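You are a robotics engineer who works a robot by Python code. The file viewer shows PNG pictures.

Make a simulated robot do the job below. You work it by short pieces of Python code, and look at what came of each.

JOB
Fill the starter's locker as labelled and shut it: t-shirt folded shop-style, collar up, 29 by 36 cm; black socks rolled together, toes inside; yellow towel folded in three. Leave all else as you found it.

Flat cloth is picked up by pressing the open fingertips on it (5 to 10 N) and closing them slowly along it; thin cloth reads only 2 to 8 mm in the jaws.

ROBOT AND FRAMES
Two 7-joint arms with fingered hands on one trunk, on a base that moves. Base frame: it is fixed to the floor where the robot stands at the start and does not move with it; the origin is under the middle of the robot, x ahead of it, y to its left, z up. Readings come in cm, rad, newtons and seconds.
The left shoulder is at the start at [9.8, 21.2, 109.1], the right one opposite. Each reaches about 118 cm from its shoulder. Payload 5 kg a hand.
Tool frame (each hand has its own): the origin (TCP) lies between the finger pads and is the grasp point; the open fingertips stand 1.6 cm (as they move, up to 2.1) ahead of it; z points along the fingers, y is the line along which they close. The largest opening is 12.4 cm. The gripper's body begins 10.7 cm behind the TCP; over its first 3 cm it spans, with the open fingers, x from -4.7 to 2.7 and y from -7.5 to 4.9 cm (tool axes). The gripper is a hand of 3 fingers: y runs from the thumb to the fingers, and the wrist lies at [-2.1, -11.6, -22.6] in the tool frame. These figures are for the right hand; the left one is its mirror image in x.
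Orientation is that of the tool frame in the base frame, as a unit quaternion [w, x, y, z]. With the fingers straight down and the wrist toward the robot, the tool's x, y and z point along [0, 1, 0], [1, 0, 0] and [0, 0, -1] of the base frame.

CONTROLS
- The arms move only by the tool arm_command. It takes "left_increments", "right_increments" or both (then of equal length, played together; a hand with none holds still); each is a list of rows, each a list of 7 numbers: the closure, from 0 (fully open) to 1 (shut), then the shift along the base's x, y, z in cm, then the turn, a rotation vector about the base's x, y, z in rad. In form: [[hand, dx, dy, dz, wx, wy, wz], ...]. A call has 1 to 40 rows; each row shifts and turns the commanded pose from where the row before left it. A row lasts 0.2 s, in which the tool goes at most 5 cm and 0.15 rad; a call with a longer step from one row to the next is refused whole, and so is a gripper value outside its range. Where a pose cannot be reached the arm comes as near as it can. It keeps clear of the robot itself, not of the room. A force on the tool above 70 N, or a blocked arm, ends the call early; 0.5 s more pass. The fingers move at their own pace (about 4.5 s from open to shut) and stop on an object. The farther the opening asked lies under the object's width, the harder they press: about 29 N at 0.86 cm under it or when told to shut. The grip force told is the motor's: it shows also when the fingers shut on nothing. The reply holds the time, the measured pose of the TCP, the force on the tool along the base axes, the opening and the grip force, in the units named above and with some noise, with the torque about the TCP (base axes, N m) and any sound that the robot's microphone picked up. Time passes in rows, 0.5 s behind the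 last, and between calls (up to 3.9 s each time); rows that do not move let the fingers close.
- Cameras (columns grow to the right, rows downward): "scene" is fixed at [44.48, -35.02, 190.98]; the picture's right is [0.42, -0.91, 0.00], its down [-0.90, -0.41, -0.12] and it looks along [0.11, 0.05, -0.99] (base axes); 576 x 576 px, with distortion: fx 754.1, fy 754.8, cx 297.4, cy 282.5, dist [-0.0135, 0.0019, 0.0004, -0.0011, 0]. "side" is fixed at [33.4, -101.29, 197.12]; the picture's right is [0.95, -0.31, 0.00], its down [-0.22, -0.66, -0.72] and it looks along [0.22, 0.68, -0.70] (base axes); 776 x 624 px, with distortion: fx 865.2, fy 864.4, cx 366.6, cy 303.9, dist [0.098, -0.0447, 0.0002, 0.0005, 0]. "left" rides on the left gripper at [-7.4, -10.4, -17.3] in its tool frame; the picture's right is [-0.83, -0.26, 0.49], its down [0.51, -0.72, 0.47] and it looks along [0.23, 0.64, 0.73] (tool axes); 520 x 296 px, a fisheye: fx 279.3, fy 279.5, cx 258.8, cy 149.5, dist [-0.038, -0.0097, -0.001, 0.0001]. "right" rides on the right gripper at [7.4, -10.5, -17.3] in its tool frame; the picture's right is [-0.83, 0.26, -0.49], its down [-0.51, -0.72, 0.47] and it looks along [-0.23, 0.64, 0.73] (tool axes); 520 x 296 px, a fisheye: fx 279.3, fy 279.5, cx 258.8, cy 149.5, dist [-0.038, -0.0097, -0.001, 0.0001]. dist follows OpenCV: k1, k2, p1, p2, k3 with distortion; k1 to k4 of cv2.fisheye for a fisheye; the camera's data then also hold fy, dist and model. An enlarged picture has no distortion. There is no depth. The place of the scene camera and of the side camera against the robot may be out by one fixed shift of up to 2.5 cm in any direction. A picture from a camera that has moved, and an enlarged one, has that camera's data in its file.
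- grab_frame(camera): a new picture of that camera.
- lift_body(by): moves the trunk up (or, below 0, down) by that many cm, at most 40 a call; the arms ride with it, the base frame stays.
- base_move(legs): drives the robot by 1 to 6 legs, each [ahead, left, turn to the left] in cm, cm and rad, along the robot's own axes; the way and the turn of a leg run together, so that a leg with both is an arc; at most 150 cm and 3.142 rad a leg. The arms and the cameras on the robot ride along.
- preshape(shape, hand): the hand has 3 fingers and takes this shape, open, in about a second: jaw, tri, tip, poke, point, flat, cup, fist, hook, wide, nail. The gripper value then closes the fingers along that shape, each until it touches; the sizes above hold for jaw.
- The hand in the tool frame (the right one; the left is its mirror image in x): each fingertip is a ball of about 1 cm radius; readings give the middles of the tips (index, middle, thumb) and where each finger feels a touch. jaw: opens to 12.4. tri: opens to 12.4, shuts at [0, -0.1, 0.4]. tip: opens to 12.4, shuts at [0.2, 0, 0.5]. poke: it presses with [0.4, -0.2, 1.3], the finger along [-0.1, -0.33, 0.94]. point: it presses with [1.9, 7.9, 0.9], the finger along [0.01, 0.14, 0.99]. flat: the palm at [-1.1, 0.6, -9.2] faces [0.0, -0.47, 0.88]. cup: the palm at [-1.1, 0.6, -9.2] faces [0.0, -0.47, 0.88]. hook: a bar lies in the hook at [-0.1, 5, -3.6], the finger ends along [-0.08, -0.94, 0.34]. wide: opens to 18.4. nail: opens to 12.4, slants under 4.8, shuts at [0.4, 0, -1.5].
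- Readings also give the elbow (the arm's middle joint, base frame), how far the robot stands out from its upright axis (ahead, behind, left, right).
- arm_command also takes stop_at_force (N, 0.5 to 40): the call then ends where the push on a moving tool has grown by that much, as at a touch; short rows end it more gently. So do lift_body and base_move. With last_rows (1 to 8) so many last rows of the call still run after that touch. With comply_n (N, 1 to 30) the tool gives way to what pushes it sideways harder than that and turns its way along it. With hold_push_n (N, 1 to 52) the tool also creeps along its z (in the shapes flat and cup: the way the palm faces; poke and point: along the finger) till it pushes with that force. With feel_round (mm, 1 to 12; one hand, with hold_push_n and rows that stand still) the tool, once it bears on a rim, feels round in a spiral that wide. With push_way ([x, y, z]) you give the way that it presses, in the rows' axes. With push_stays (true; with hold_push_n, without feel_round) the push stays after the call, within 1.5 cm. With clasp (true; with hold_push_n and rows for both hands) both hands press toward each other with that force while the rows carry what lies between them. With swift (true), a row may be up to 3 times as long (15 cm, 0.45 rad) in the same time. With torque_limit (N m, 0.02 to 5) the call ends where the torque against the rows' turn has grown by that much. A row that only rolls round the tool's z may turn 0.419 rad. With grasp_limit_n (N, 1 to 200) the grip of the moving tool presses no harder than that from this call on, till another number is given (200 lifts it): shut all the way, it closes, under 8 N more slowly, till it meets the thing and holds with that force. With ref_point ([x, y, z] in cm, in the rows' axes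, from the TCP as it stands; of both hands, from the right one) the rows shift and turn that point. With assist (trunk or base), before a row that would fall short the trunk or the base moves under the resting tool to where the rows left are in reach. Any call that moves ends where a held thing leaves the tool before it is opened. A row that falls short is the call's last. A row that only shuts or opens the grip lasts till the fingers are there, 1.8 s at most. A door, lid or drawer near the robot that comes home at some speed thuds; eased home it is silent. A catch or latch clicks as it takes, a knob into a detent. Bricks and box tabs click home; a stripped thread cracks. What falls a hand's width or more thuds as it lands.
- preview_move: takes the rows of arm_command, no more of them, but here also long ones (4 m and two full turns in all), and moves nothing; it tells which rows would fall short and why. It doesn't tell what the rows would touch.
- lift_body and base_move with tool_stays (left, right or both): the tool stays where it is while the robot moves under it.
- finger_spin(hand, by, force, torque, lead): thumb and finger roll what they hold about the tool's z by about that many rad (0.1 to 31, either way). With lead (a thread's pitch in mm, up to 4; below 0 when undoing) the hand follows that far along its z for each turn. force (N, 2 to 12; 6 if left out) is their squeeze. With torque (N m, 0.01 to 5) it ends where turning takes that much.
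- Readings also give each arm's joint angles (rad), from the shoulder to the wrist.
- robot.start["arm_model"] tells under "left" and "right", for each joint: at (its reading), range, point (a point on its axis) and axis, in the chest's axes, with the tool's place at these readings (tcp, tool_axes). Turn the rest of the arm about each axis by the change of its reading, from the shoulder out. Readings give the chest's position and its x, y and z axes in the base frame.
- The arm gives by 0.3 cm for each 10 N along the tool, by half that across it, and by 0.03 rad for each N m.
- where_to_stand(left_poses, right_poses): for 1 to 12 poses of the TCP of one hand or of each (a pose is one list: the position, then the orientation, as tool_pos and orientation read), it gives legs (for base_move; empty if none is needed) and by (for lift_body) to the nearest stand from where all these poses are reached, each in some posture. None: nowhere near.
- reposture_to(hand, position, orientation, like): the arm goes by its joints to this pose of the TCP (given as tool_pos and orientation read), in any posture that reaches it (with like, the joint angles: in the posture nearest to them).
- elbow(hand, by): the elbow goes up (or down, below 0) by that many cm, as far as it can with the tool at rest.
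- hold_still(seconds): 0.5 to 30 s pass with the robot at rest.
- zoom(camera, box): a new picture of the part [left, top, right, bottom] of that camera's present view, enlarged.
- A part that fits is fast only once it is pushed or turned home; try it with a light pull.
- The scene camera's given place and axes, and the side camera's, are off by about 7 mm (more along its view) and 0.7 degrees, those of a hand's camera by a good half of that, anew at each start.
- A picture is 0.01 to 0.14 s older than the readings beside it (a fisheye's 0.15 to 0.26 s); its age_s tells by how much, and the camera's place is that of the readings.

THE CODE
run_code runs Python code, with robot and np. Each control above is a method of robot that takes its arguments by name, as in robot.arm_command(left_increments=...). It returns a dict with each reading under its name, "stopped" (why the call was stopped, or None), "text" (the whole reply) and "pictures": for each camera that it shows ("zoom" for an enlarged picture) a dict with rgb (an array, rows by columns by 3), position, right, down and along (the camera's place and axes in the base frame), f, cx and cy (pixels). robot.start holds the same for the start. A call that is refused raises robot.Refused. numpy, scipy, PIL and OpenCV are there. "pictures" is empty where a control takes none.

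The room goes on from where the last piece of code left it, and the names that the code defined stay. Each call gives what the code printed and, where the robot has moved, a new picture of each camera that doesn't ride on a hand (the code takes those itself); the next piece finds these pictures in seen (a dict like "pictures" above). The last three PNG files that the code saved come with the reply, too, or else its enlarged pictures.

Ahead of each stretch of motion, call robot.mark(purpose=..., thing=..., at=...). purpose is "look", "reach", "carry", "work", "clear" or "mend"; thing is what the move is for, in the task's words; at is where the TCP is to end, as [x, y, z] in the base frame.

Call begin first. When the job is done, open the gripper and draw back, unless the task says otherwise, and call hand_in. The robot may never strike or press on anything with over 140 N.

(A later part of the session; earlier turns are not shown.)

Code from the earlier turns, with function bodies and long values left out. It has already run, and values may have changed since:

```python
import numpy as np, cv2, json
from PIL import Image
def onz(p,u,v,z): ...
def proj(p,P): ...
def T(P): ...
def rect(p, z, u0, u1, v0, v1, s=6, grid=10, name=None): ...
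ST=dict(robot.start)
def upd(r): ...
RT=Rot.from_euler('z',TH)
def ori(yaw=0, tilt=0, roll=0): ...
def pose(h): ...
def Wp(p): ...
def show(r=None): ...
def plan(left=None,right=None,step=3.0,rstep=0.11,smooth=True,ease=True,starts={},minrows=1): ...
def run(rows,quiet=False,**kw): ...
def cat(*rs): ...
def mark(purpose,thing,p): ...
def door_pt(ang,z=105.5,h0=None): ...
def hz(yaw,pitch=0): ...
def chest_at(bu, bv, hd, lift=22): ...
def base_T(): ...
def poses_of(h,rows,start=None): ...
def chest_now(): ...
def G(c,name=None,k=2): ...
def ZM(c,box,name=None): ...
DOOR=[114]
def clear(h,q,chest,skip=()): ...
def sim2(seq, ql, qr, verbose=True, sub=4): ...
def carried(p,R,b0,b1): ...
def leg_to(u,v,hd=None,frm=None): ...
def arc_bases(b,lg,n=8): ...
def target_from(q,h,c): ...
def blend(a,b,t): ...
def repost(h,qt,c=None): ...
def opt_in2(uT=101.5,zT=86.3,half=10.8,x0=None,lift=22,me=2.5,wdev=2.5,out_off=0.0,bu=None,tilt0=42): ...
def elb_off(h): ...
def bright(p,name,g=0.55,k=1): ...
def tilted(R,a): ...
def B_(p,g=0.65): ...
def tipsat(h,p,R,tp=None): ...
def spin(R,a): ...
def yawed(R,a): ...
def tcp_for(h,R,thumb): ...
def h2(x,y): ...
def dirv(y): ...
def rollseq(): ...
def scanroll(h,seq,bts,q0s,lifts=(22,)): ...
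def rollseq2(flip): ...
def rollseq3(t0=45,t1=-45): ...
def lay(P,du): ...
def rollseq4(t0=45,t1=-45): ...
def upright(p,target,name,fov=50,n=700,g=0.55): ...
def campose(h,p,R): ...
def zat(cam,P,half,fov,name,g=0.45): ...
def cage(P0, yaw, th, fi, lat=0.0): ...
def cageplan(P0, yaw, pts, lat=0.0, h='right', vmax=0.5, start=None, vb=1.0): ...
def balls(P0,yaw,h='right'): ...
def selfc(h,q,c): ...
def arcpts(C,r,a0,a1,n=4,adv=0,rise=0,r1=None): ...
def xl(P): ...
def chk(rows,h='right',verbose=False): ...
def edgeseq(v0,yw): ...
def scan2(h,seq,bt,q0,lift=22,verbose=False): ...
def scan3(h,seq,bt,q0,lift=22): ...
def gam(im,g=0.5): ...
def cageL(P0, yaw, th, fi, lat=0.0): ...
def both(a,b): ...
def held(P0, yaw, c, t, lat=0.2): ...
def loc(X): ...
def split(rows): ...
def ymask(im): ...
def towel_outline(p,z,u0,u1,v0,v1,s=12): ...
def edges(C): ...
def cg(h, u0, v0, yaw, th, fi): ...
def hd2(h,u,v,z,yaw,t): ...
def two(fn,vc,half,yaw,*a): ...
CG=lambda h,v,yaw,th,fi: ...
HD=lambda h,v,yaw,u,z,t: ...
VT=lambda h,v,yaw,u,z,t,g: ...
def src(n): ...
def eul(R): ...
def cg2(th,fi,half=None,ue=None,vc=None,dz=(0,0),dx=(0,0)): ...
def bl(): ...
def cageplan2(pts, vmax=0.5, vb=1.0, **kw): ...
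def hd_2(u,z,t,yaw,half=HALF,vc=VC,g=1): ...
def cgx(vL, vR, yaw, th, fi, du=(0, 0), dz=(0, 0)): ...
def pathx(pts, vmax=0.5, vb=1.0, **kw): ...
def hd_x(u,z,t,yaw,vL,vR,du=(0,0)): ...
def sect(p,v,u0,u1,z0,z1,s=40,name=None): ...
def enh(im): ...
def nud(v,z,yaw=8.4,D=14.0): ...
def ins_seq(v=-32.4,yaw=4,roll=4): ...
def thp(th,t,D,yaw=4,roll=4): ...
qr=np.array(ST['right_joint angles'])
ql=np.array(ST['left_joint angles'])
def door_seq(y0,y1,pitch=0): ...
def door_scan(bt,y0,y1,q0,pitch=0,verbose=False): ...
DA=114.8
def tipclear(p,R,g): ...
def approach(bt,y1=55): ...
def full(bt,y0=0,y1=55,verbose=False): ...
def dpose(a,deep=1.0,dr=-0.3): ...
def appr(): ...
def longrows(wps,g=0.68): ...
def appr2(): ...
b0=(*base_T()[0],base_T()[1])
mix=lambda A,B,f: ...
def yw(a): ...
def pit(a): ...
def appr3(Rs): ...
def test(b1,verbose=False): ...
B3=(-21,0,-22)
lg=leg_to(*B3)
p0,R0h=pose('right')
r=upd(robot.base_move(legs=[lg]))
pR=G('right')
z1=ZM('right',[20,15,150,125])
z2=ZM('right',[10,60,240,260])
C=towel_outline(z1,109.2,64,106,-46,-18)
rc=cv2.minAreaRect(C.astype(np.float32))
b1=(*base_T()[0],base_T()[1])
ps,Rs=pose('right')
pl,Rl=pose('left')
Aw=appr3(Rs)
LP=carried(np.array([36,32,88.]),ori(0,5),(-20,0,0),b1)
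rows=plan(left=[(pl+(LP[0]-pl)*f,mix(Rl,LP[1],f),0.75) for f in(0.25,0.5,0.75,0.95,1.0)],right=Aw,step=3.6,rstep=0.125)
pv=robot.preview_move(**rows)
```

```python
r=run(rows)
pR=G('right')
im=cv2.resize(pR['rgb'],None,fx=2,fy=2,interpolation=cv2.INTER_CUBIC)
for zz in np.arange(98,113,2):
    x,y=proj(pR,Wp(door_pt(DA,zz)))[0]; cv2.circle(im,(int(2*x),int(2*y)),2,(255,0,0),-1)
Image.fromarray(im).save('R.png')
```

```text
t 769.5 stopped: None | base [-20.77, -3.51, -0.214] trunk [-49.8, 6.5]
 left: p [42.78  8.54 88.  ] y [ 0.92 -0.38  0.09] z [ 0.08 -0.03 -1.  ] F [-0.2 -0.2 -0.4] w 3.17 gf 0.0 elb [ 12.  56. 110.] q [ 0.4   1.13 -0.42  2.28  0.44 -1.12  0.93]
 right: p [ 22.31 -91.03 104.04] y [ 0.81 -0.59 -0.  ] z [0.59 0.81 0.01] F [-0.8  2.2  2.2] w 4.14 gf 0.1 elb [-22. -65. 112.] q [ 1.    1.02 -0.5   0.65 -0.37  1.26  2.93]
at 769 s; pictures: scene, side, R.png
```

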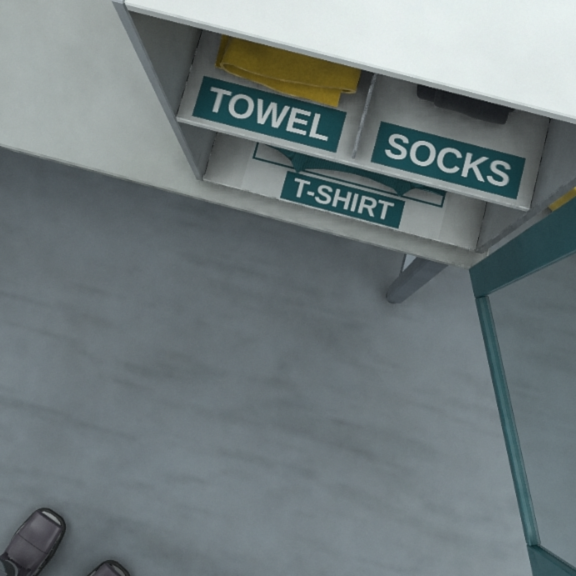

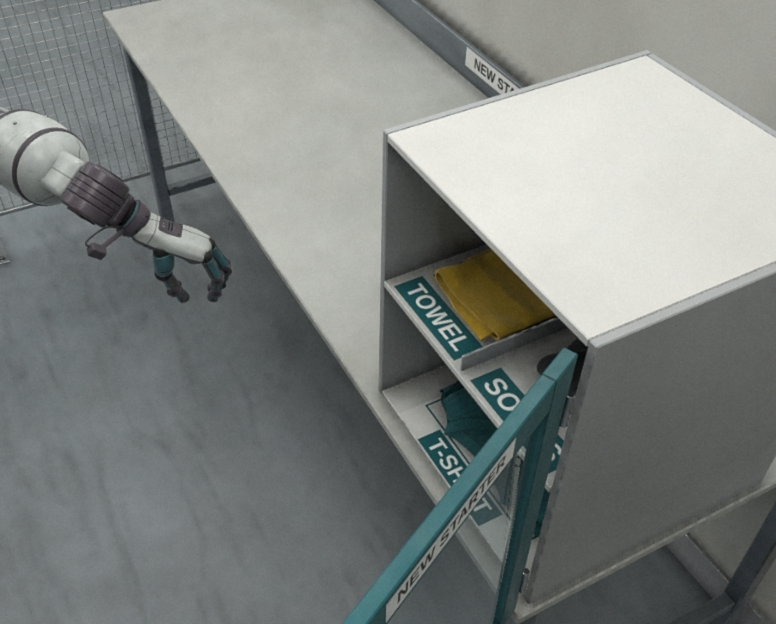

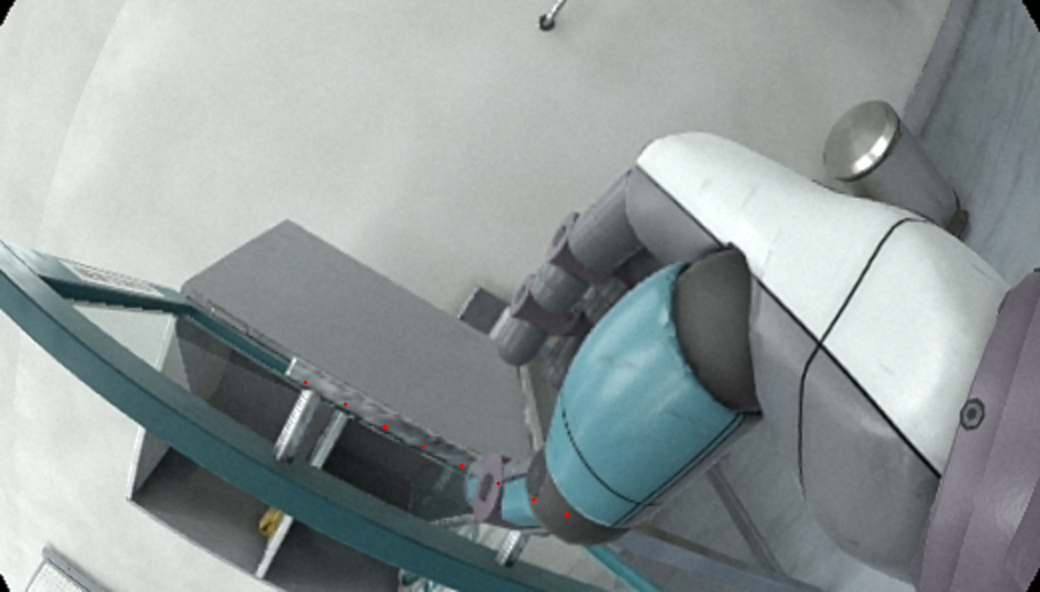

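```python
zr=ZM('right',[130,150,280,296]); im=zr['rgb'].copy()
for a,col in((114.8,(255,0,0)),(115.4,(0,255,0)),(116,(0,0,255))):
    for zz in np.arange(104,113.1,1):
        x,y=proj(zr,Wp(door_pt(a,zz)))[0]; cv2.circle(im,(int(round(x)),int(round(y))),2,col,-1)
Image.fromarray(cv2.resize(im,None,fx=1.6,fy=1.6)).save('zr.png')
Dw=[dpose(a) for a in (115.3,110,105,100,95,90,85,80,75,70,65,60,55,50,45,40,35,30,25,20,15,10,5,0)]
pv=robot.preview_move(right_increments=longrows(Dw)); print(pv['text'].split('\n')[0][:400])
qr=np.array(ST['right_joint angles']); ql=np.array(ST['left_joint angles']); c=chest_now(); q=qr
for a,w in list(zip((115.3,110,105,100,95,90,85,80,75,70,65,60,55,50,45,40,35,30,25,20,15,10,5,0),Dw)):
    DOOR[0]=a; r2,_,q=sim2([(c,pose('left'),w)],ql,q,verbose=False)
    if a%15<1: print(a,r2,q.round(2),selfc('right',q,c),tipclear(w[0],w[1],0.92))
DOOR[0]=115.3
```

```text
every row is in reach
105 {'err': np.float64(0.0), 'inter': 48.2, 'env': 99, 'margin': np.float64(0.23)} [ 1.31  1.37 -1.5   1.28  0.53  0.92  2.44] 3.2 0.6
90 {'err': np.float64(0.0), 'inter': 48.5, 'env': 99, 'margin': np.float64(0.23)} [ 1.24  1.5  -1.52  1.65  0.78  0.77  2.13] 3.3 0.6
75 {'err': np.float64(0.0), 'inter': 48.5, 'env': 99, 'margin': np.float64(0.23)} [ 1.18  1.52 -1.52  1.93  1.13  0.67  1.71] 3.6 0.7
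60 {'err': np.float64(0.0), 'inter': 48.3, 'env': 99, 'margin': np.float64(0.23)} [ 1.14  1.42 -1.51  2.12  1.6   0.66  1.15] 4.3 0.9
45 {'err': np.float64(0.0), 'inter': 41.3, 'env': 99, 'margin': np.float64(0.23)} [ 1.13  1.2  -1.5   2.21  2.05  0.82  0.6 ] 5.2 1.1
30 {'err': np.float64(0.0), 'inter': 31.2, 'env': 99, 'margin': np.float64(0.23)} [ 1.16  0.9  -1.48  2.18  2.34  1.1   0.22] 6.1 1.2
15 {'err': np.float64(0.0), 'inter': 17.9, 'env': 99, 'margin': np.float64(0.23)} [ 0.88  0.47 -1.06  1.98  2.34  1.19 -0.21] 7.6 1.2
0 {'err': np.float64(0.0), 'inter': 11.7, 'env': 99, 'margin': np.float64(0.23)} [ 0.85  0.08 -0.84  1.64  2.15  1.2  -0.36] 8.1 1.2
at 769 s; pictures: scene, side, zr.png
```

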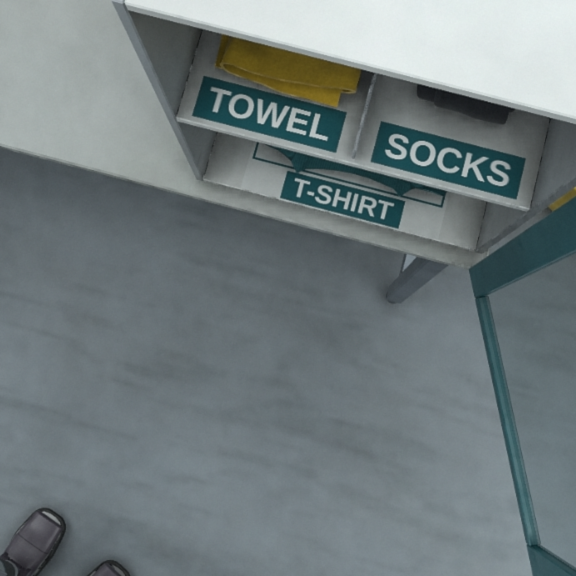

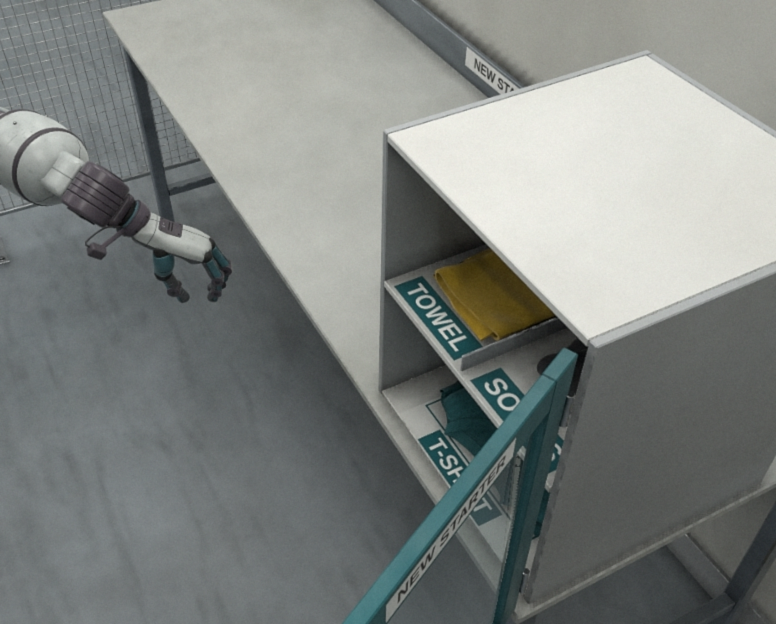

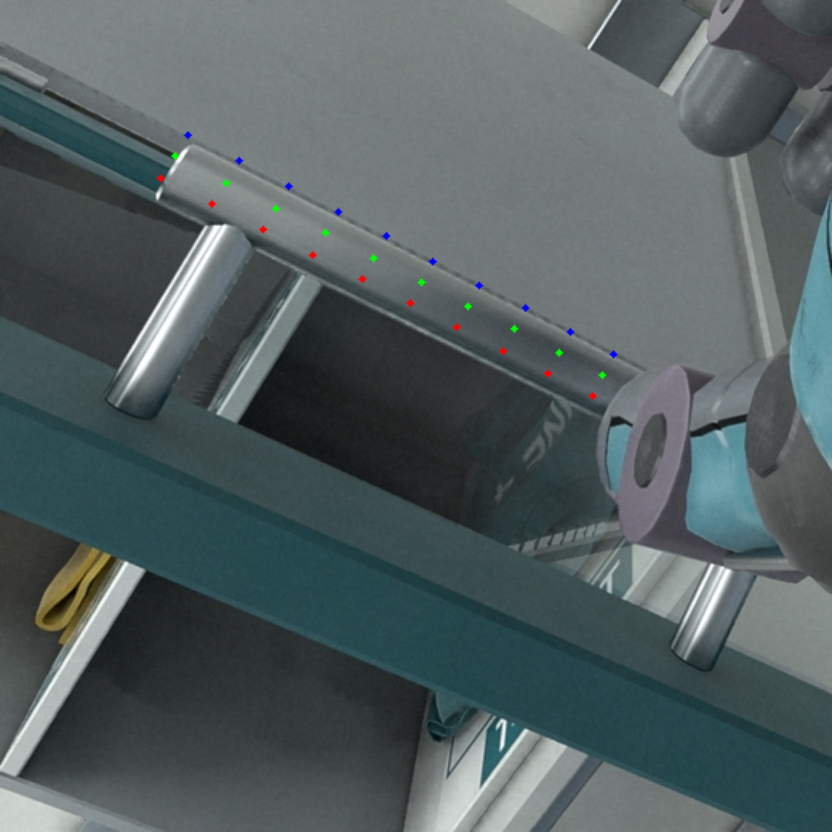

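```python
DA=115.2
p,R=dpose(DA,0.8,-0.3); yd_=(RT.inv()*R).apply([0,1,0]); zd_=(RT.inv()*R).apply([0,0,1])
r1=plan(right=[(p-zd_*2.5+yd_*0.6,R,0.72),(p+yd_*0.4,R,0.78)],step=1.3)
r2={'right_increments':[[0.78+0.22*(k+1)/6,*map(float,Wp(-yd_*0.4/6)),0,0,0] for k in range(6)]+[[1,0,0,0,0,0,0]]*2}
mark('reach','locker door',p)
r=run(cat(r1,r2),grasp_limit_n=12,stop_at_force=12); print(ST['right_fingertips'],ST.get('right_touch'))
pR=G('right','R.png')
```

```text
t 776.3 stopped: None | base [-20.77, -3.51, -0.214] trunk [-49.8, 6.5]
 left: p [42.79  8.57 87.99] y [ 0.92 -0.38  0.09] z [ 0.08 -0.03 -1.  ] F [-0.3 -0.1 -0.2] w 3.17 gf 0.0 elb [ 12.  56. 110.] q [ 0.4   1.13 -0.42  2.28  0.44 -1.12  0.93]
 right: p [ 25.86 -85.29 103.99] y [ 0.81 -0.59 -0.  ] z [ 0.59  0.81 -0.  ] F [-1.1  5.   2.3] w 0.68 gf 11.5 elb [-26. -65. 111.] q [ 0.86  1.06 -0.47  0.93 -0.31  1.05  2.93]
  > right_touch: [[0.76, 0.5, -0.21], [-1.66, 0.49, -0.23], [0.0, -0.48, -0.3]]
[[0.87, 0.94, 0.43], [-1.56, 1.07, 0.4], [-0.02, -1.11, 0.33]] [[0.76, 0.5, -0.21], [-1.66, 0.49, -0.23], [0.0, -0.48, -0.3]]
at 776 s; pictures: scene, side, R.png
```

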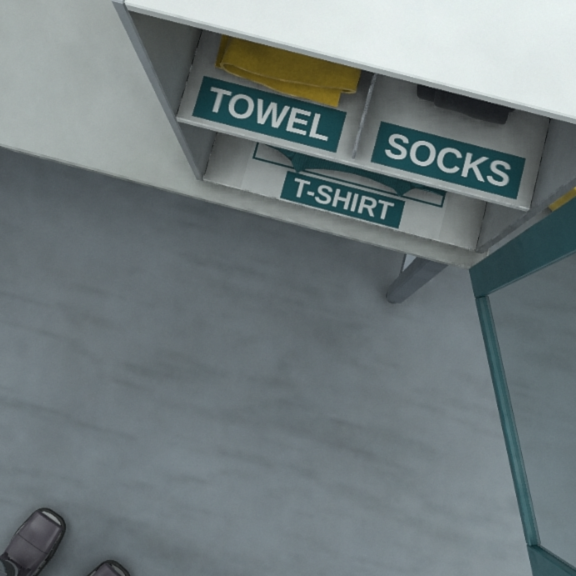

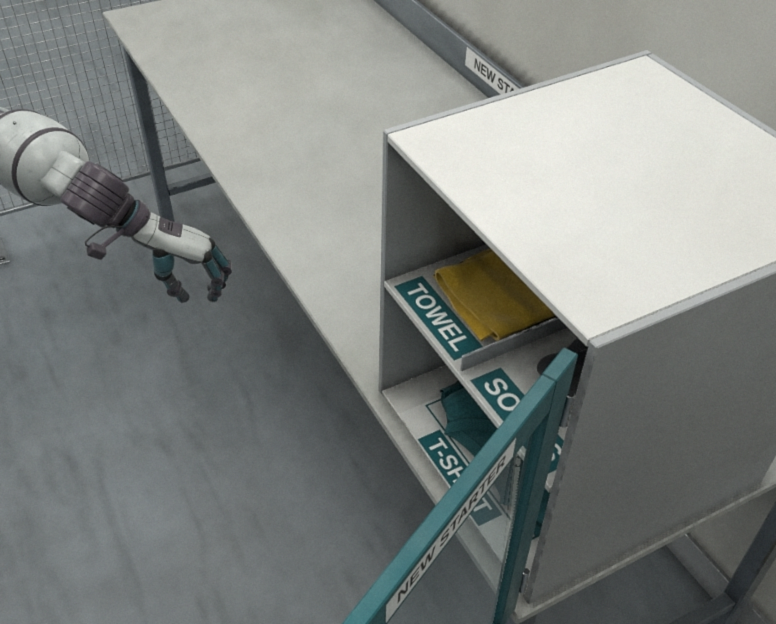

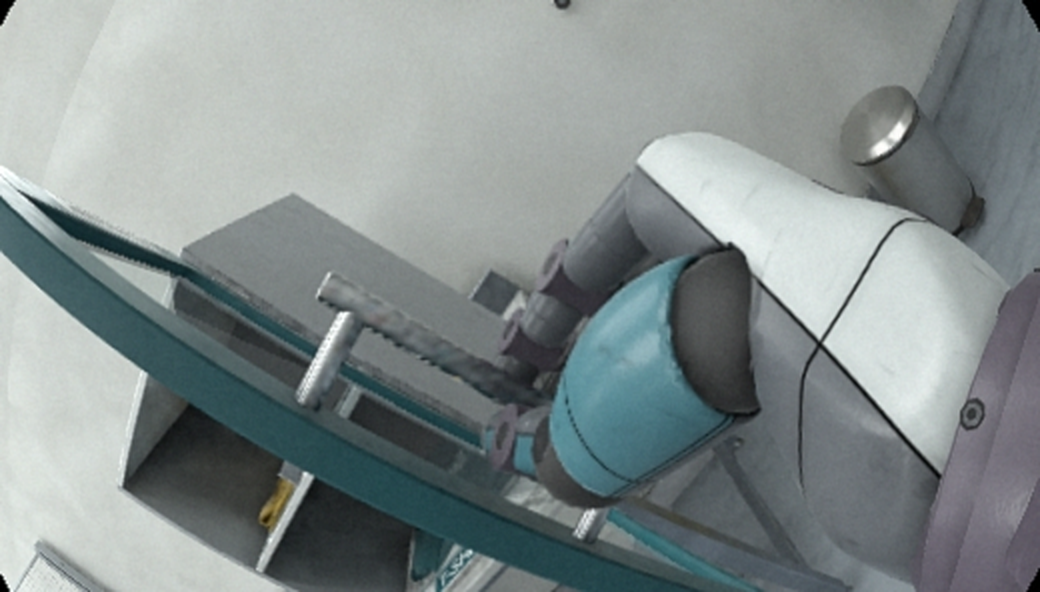

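```python
drf=lambda a: np.interp(a,[0,115],[-0.2,-0.65])
dp2=lambda a: (*dpose(a,0.55,drf(a)),1)
print(dp2(115)[0].round(2),pose('right')[0].round(2))
rows=plan(right=[dp2(a) for a in np.arange(110,54,-5)],step=2.3,rstep=0.08)
print(robot.preview_move(**rows)['text'].split('\n')[0][:300])
mark('work','locker door',dp2(0)[0])
r=run(rows); print(ST['right_fingertips'],ST.get('right_touch'))
```

```text
[ 25.89 -85.34 104.  ] [ 25.86 -85.29 103.99]
every row is in reach
t 780.1 stopped: stopped in row 18 (right hand): the held thing left the tool; the commanded pose is now the measured one | base [-20.77, -3.51, -0.214] trunk [-49.9, 6.5]
 left: p [42.82  8.58 87.97] y [ 0.92 -0.38  0.09] z [ 0.08 -0.03 -1.  ] F [-0.1 -0.2 -0.3] w 3.17 gf 0.1 elb [ 12.  56. 110.] q [ 0.4   1.13 -0.42  2.28  0.44 -1.12  0.93]
 right: p [ 22.84 -50.34 103.95] y [ 0.72 -0.7  -0.  ] z [0.69 0.72 0.07] F [-0.1  1.6  2.6] w 0.16 gf 11.9 elb [-45. -56. 105.] q [-0.02  0.98  0.01  2.06  0.01  0.19  2.5 ]
  > right_touch: [[0.97, 1.19, -1.63], -, -]
  > stopped in row 18 (right hand): the held thing left the tool; the commanded pose is now the measured one
[[0.72, 0.89, 0.36], [-1.6, 0.73, 0.32], [-0.05, -0.41, 0.21]] [[0.97, 1.19, -1.63], None, None]
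at 780 s; pictures: scene, side
```

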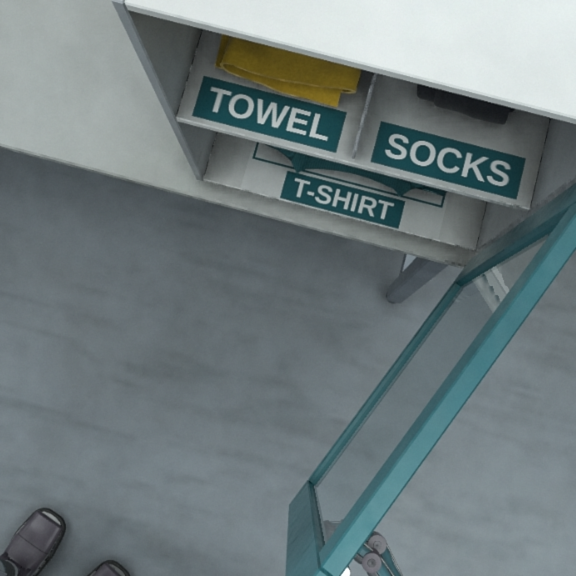

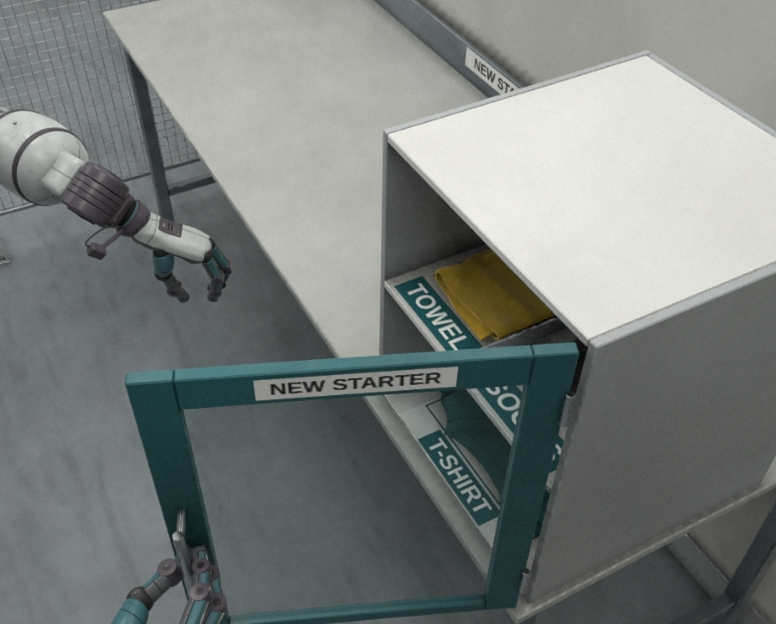

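```python
pR=G('right','R.png')
zr=ZM('right',[170,130,330,290],'zr.png')
zd=ZM('side',[110,480,260,624],'zd.png')
sd=G('side')
A=T(onz(sd,532,358,134)); Bq=T(onz(sd,127,386,134)); d=Bq-A; print(A.round(1),Bq.round(1),'angle',np.degrees(np.arctan2(-d[0],d[1])))
p,R=pose('right'); Rt=RT.inv()*R
for a in (62,63,64,65,66,67): print(a,Rt.inv().apply(door_pt(a,104)-p).round(2))
```

```text
[ 57.2 -63.5 134. ] [ 21.3 -48.3 134. ] angle 67.10343479683749
62 [-0.04 -1.36  1.18]
63 [ 0.01 -1.09  0.49]
64 [ 0.06 -0.8  -0.18]
65 [ 0.11 -0.51 -0.85]
66 [ 0.16 -0.2  -1.52]
67 [ 0.21  0.12 -2.18]
at 780 s; pictures: R.png, zr.png, zd.png
```

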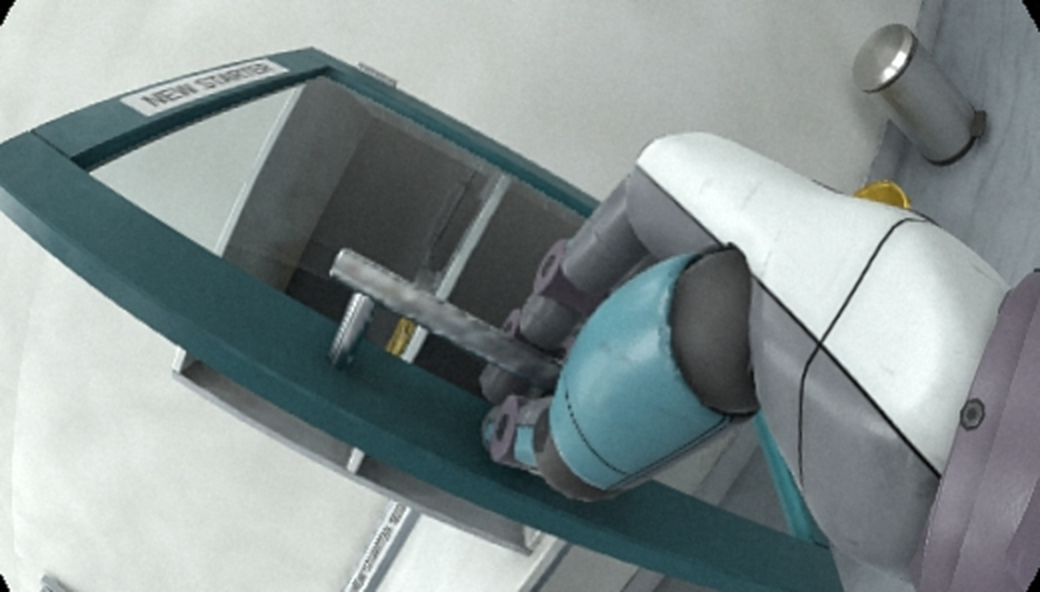

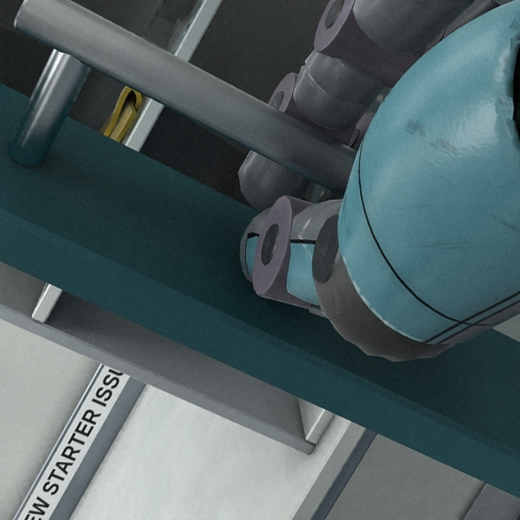

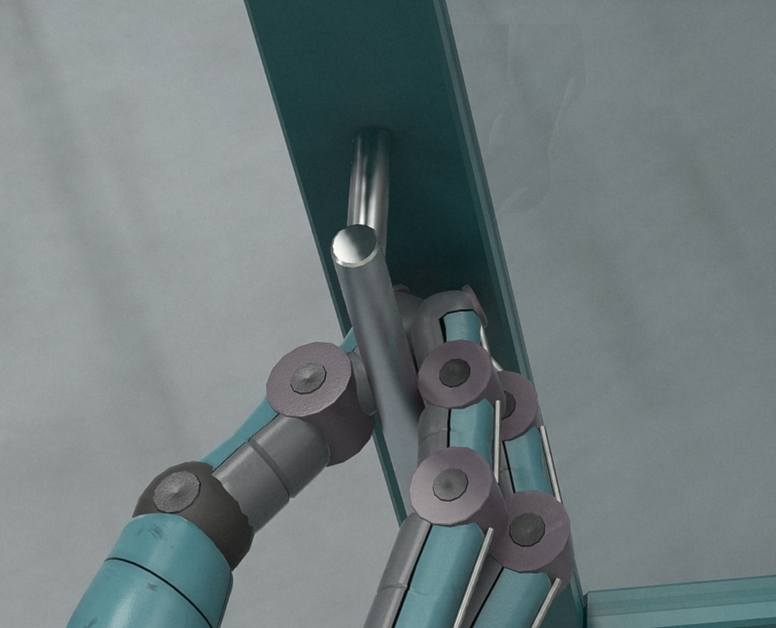

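```python
dp3=lambda a: (*dpose(a,1.9,drf(a)),1)
print(dp3(66.7)[0].round(2),pose('right')[0].round(2))
rows=plan(right=[dp3(a) for a in (62,56,50,44,38,32,26,20,14,8)],step=2.2,rstep=0.08)
pv=robot.preview_move(**rows)['text'].split('\n')[0]; print(pv[:300])
pv2=robot.preview_move(right_increments=rows['right_increments']+[[1,*map(float,Wp(dp3(-1)[0]-dp3(8)[0])),*map(float,(dp3(0)[1]*dp3(8)[1].inv()).as_rotvec())]])['text'].split('\n')[0]; print(pv2[:300])
chk(rows)
if pv.startswith('every') and pv2.startswith('every'):
    r=run(rows); print(ST['right_fingertips'],ST.get('right_touch'))
    zc=ZM('scene',[90,60,350,300],'sc.png')
```

```text
[ 23.21 -50.57 104.  ] [ 22.84 -50.34 103.95]
every row is in reach
every row is in reach
21 rows {'err': 0, 'inter': 13.1, 'env': 99, 'margin': 0.23, 'selfc': 6.3}
t 785.4 stopped: None | base [-20.78, -3.51, -0.214] trunk [-49.9, 6.5]
 left: p [42.79  8.57 87.99] y [ 0.92 -0.38  0.09] z [ 0.08 -0.03 -1.  ] F [-0.2 -0.2 -0.3] w 3.17 gf 0.1 elb [ 12.  56. 110.] q [ 0.4   1.14 -0.42  2.28  0.44 -1.11  0.94]
 right: p [ 53.78 -23.92 104.02] y [ 0.12 -0.99  0.  ] z [0.99 0.12 0.02] F [-0.6  2.   3.4] w 0.0 gf 3.3 elb [-10. -24.  85.] q [ 0.57 -0.02 -0.56  1.82 -1.02 -0.84  2.54]
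  > right_touch: [-, -, [0.08, -0.67, -2.27]]
[[0.92, 0.84, 0.47], [-1.62, 0.61, 0.46], [0.1, -0.63, 0.34]] [None, None, [0.08, -0.67, -2.27]]
at 785 s; pictures: scene, side, sc.png
```

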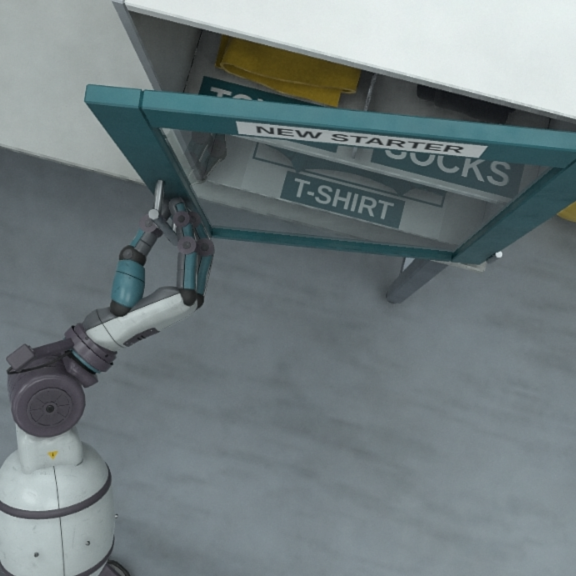

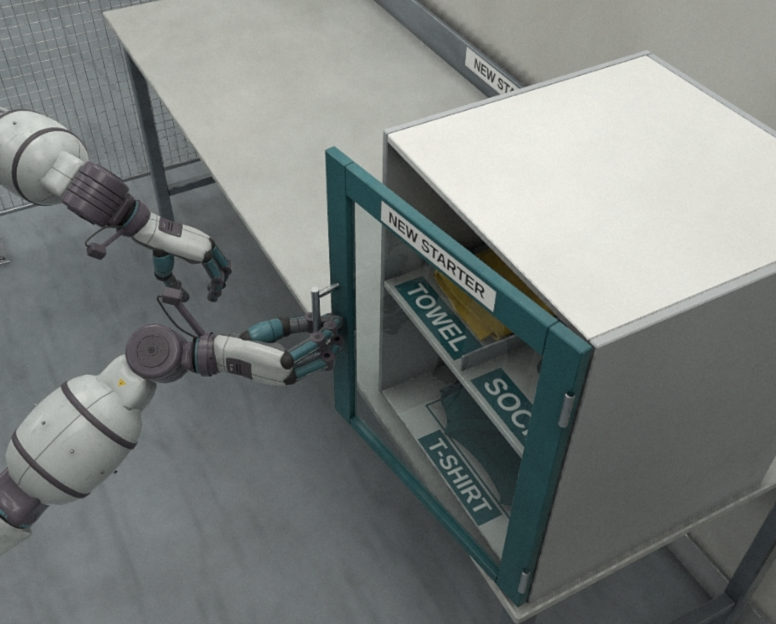

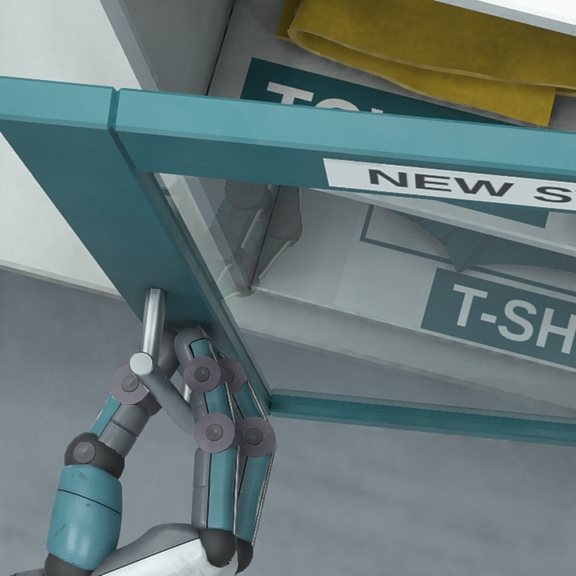

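```python
rows=plan(right=[(dp3(a)[0]+[0,-0.1,0],dp3(a)[1],1) for a in (4,0,-1.8)],step=0.4,rstep=0.03,ease=False)
r=run(rows,stop_at_force=9); print(ST['right_fingertips'],ST.get('right_touch'))
print([l for l in r['text'].split('\n') if any(w in l.lower() for w in('click','sound','thud','heard'))])
zc=ZM('scene',[80,0,300,260],'sc.png')
zd=ZM('side',[330,110,450,230],'zd.png')
```

```text
t 789.8 stopped: stopped in row 19 (right hand): the force on the tool changed by as much as was asked; the commanded pose now lies on the row's line, as far along as the tool got | base [-20.76, -3.51, -0.214] trunk [-49.9, 6.5]
 left: p [42.83  8.63 88.03] y [ 0.92 -0.38  0.09] z [ 0.08 -0.03 -1.  ] F [-0.2 -0.3 -0.2] w 3.17 gf 0.0 elb [ 12.  56. 110.] q [ 0.4   1.14 -0.42  2.28  0.44 -1.12  0.94]
 right: p [ 60.41 -23.1  103.98] y [-0. -1.  0.] z [ 1. -0.  0.] F [-0.6  5.   3.1] w 0.0 gf 11.7 elb [ -1. -28.  89.] q [ 0.81 -0.01 -0.74  1.59 -1.06 -1.1   2.74]
  > right_touch: [-, -, [0.13, -0.52, -2.32]]
  > heard: click
  > stopped in row 19 (right hand): the force on the tool changed by as much as was asked; the commanded pose now lies on the row's line, as far along as the tool got
[[0.96, 0.55, 0.35], [-1.62, 0.41, 0.39], [-0.06, -0.64, 0.24]] [None, None, [0.13, -0.52, -2.32]]
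['heard: click']
at 790 s; pictures: scene, side, sc.png, zd.png
```

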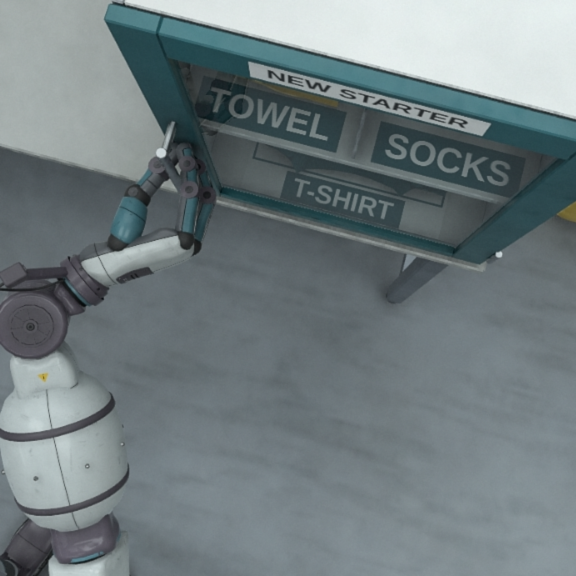

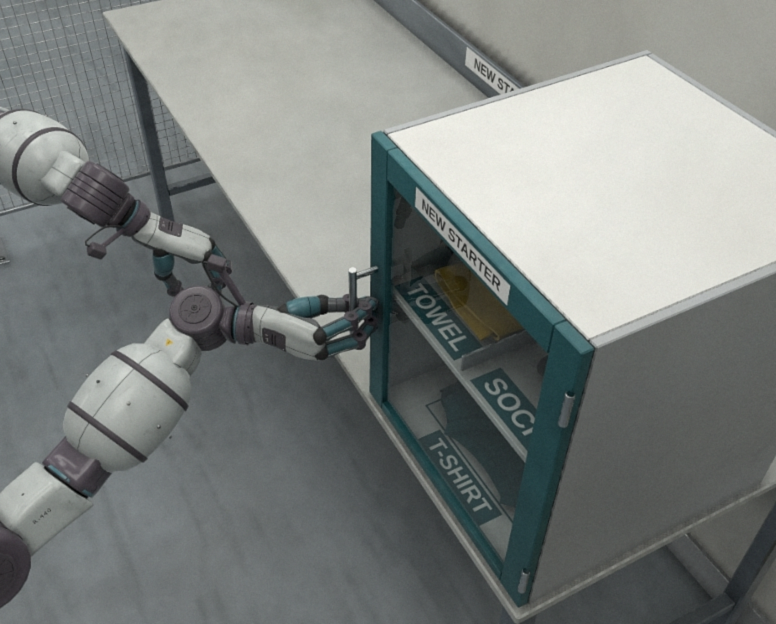

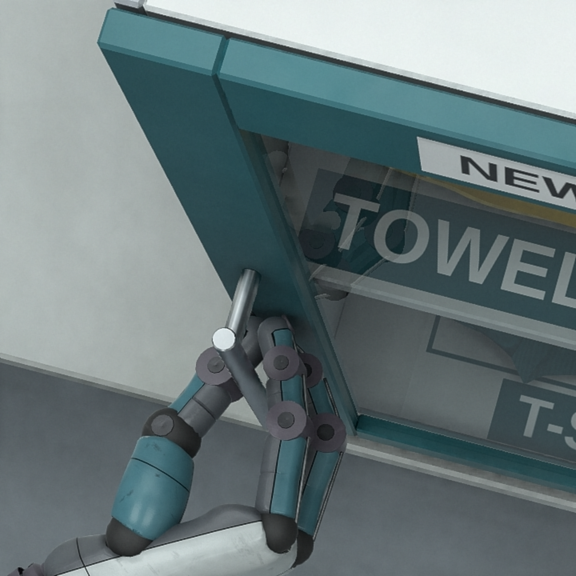

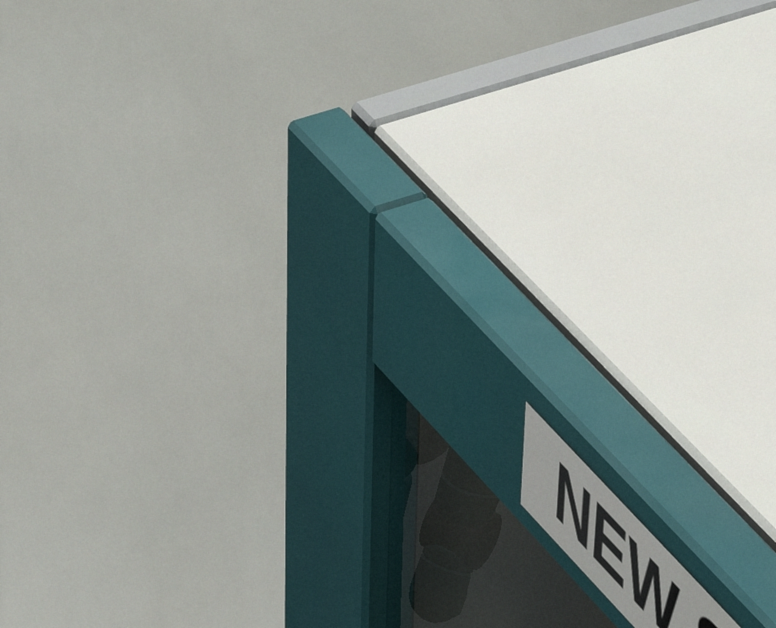

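```python
p,R=pose('right'); pl,Rl=pose('left')
r1={'right_increments':[[g,*map(float,Wp([-0.1,0,0])),0,0,0] for g in np.linspace(0.93,0.68,7)]+[[0.68,0,0,0,0,0,0]]}
mark('clear','locker door',np.array([44,-28,104.]))
r=run(r1,quiet=True); print(r['stopped'],ST['right_grip_width'],ST.get('right_touch'),T(ST['right_force']).round(1))
if ST['right_grip_width']>3.0:
    p,R=pose('right')
    rows=plan(right=[(p+[-6,0,0],R,0.55),(np.array([44,-28,104.]),hz(0),0.0)],left=[(pl,Rl,0.5),(pl,Rl,0.0)],step=1.6,minrows=16)
    chk(rows); pv=robot.preview_move(**rows)['text'].split('\n')[0]; print(pv[:200])
    r=run(rows)
    print([l for l in r['text'].split('\n') if any(w in l.lower() for w in('click','sound','thud','heard'))])
```

```text
None 3.64 [None, None, [0.13, -0.52, -2.32]] [-0.3  1.3  3.7]
16 rows {'err': 0, 'inter': 10.1, 'env': 99, 'margin': 0.23, 'selfc': 8.6}
every row is in reach
t 795.5 stopped: None | base [-20.78, -3.52, -0.214] trunk [-49.9, 6.5]
 left: p [42.81  8.59 88.01] y [ 0.92 -0.38  0.09] z [ 0.08 -0.03 -1.  ] F [-0.2 -0.2 -0.2] w 10.11 gf 0.2 elb [ 12.  56. 110.] q [ 0.4   1.14 -0.42  2.28  0.44 -1.12  0.94]
 right: p [ 44.   -27.99 104.03] y [-0. -1. -0.] z [ 1. -0.  0.] F [-0.3  1.5  3.3] w 10.57 gf 0.1 elb [-16. -34.  86.] q [ 0.55  0.22 -0.72  2.04 -1.02 -1.16  2.64]
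[]
at 796 s; pictures: scene, side
```

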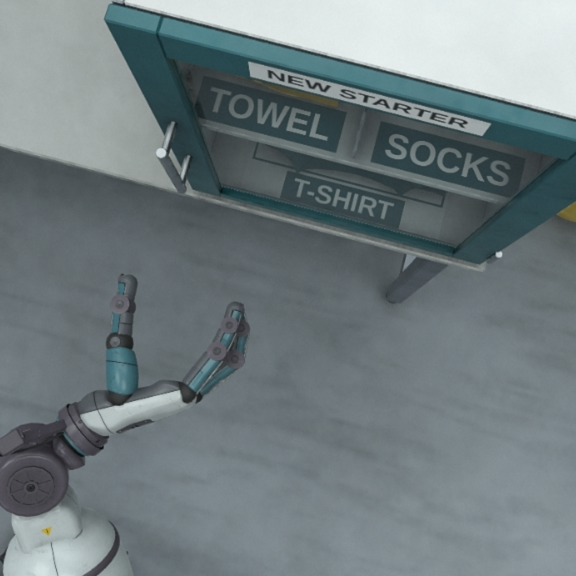

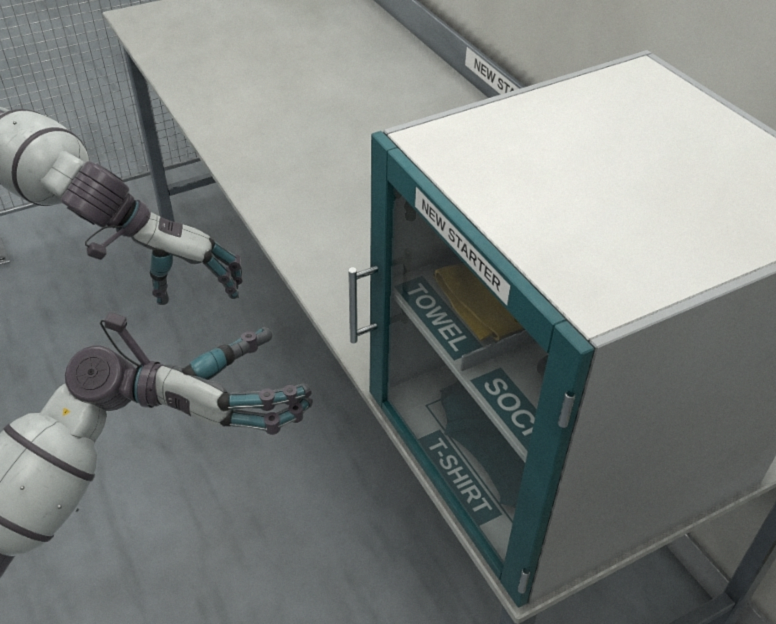

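```python
s0=robot.start['pictures']; print(list(s0))
a=s0['side']['rgb']; b=G('side')['rgb']
Image.fromarray(np.hstack([a,b])).save('cmp_side.png')
Image.fromarray(np.hstack([s0['scene']['rgb'],G('scene')['rgb']])).save('cmp_scene.png')
pR=G('right'); Image.fromarray(gam(cv2.resize(pR['rgb'],None,fx=2,fy=2,interpolation=cv2.INTER_CUBIC),0.7)).save('R.png')
```

```text
['scene', 'right', 'left', 'side']
at 799 s; pictures: cmp_side.png, cmp_scene.png, R.png
```

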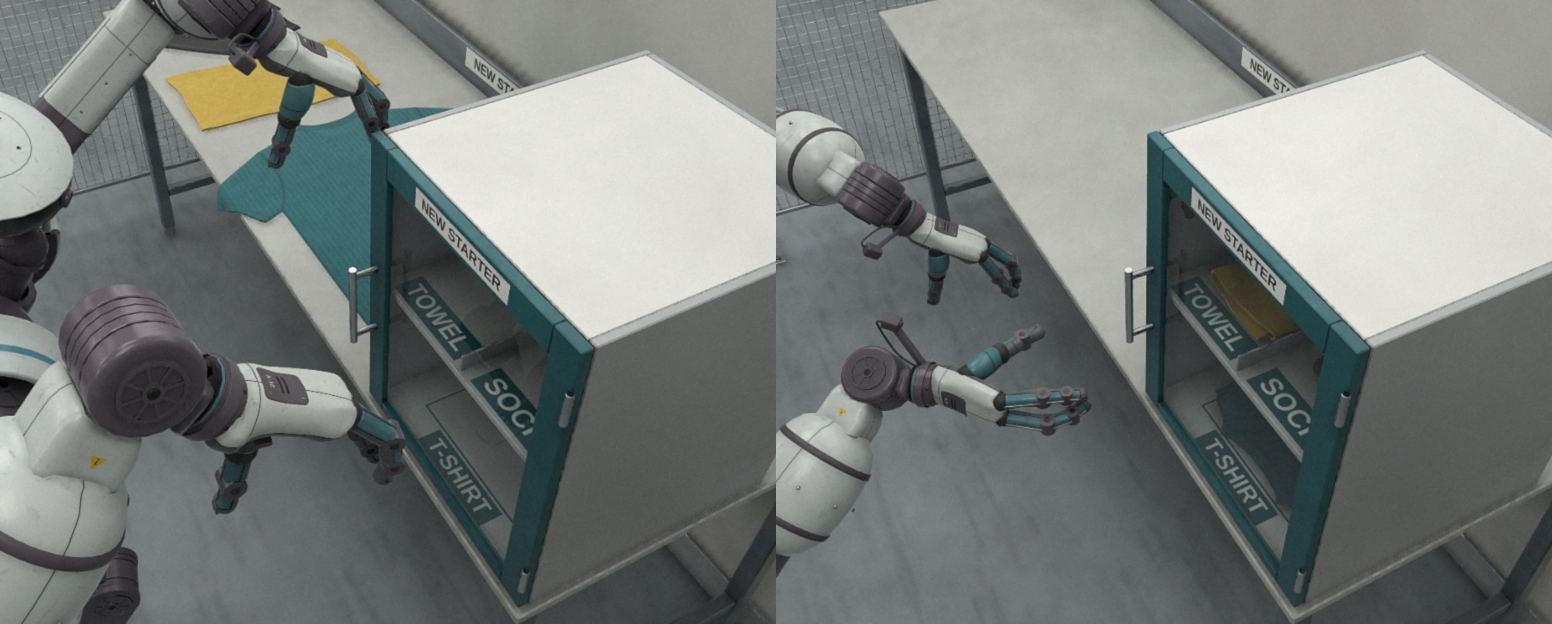

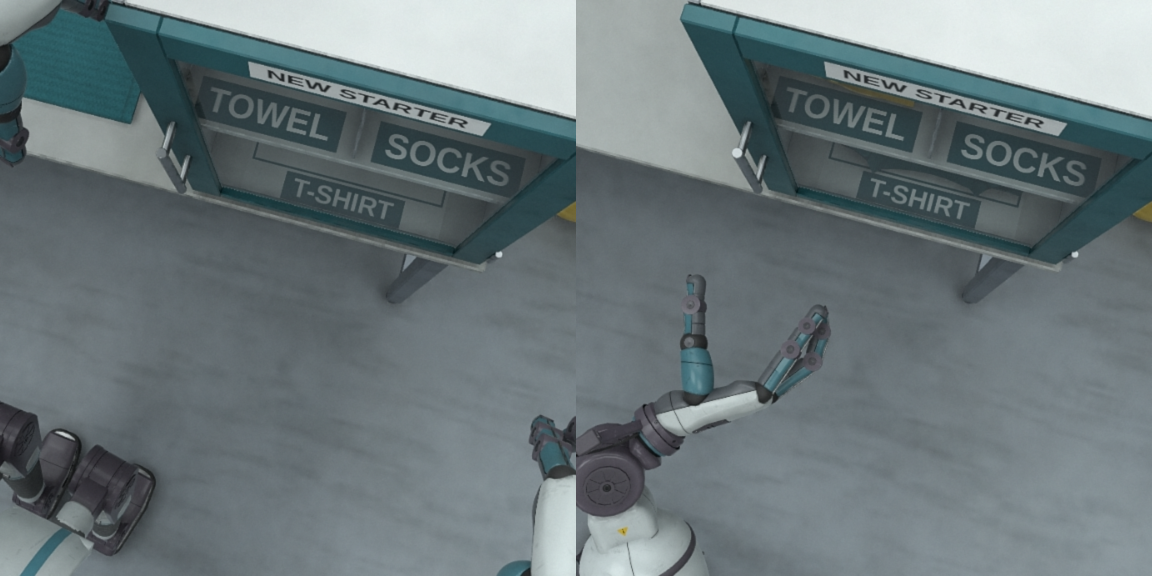

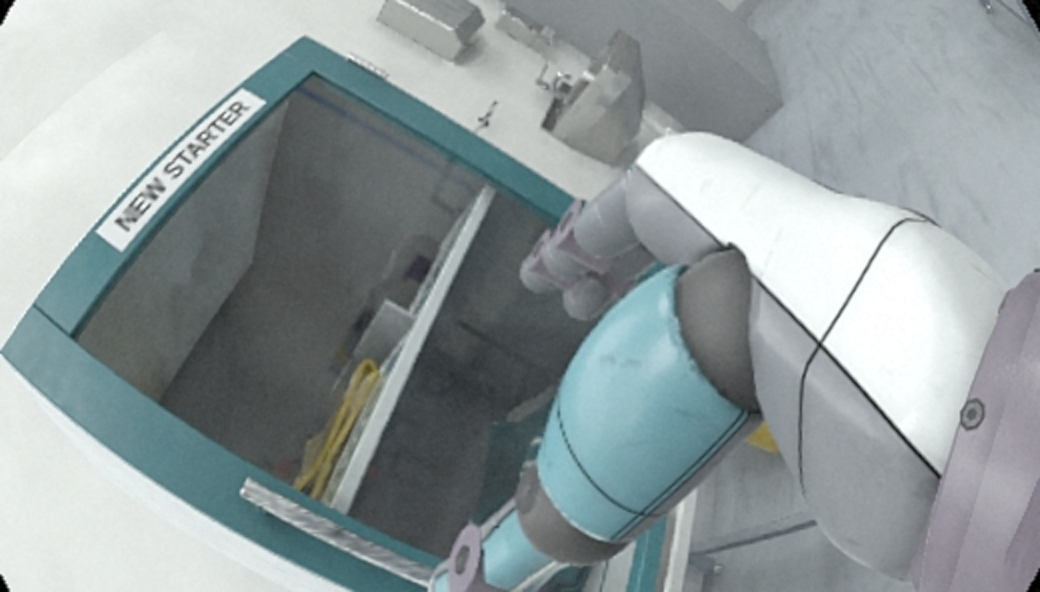

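Request:
hand_in()

```text
Handed in.
```

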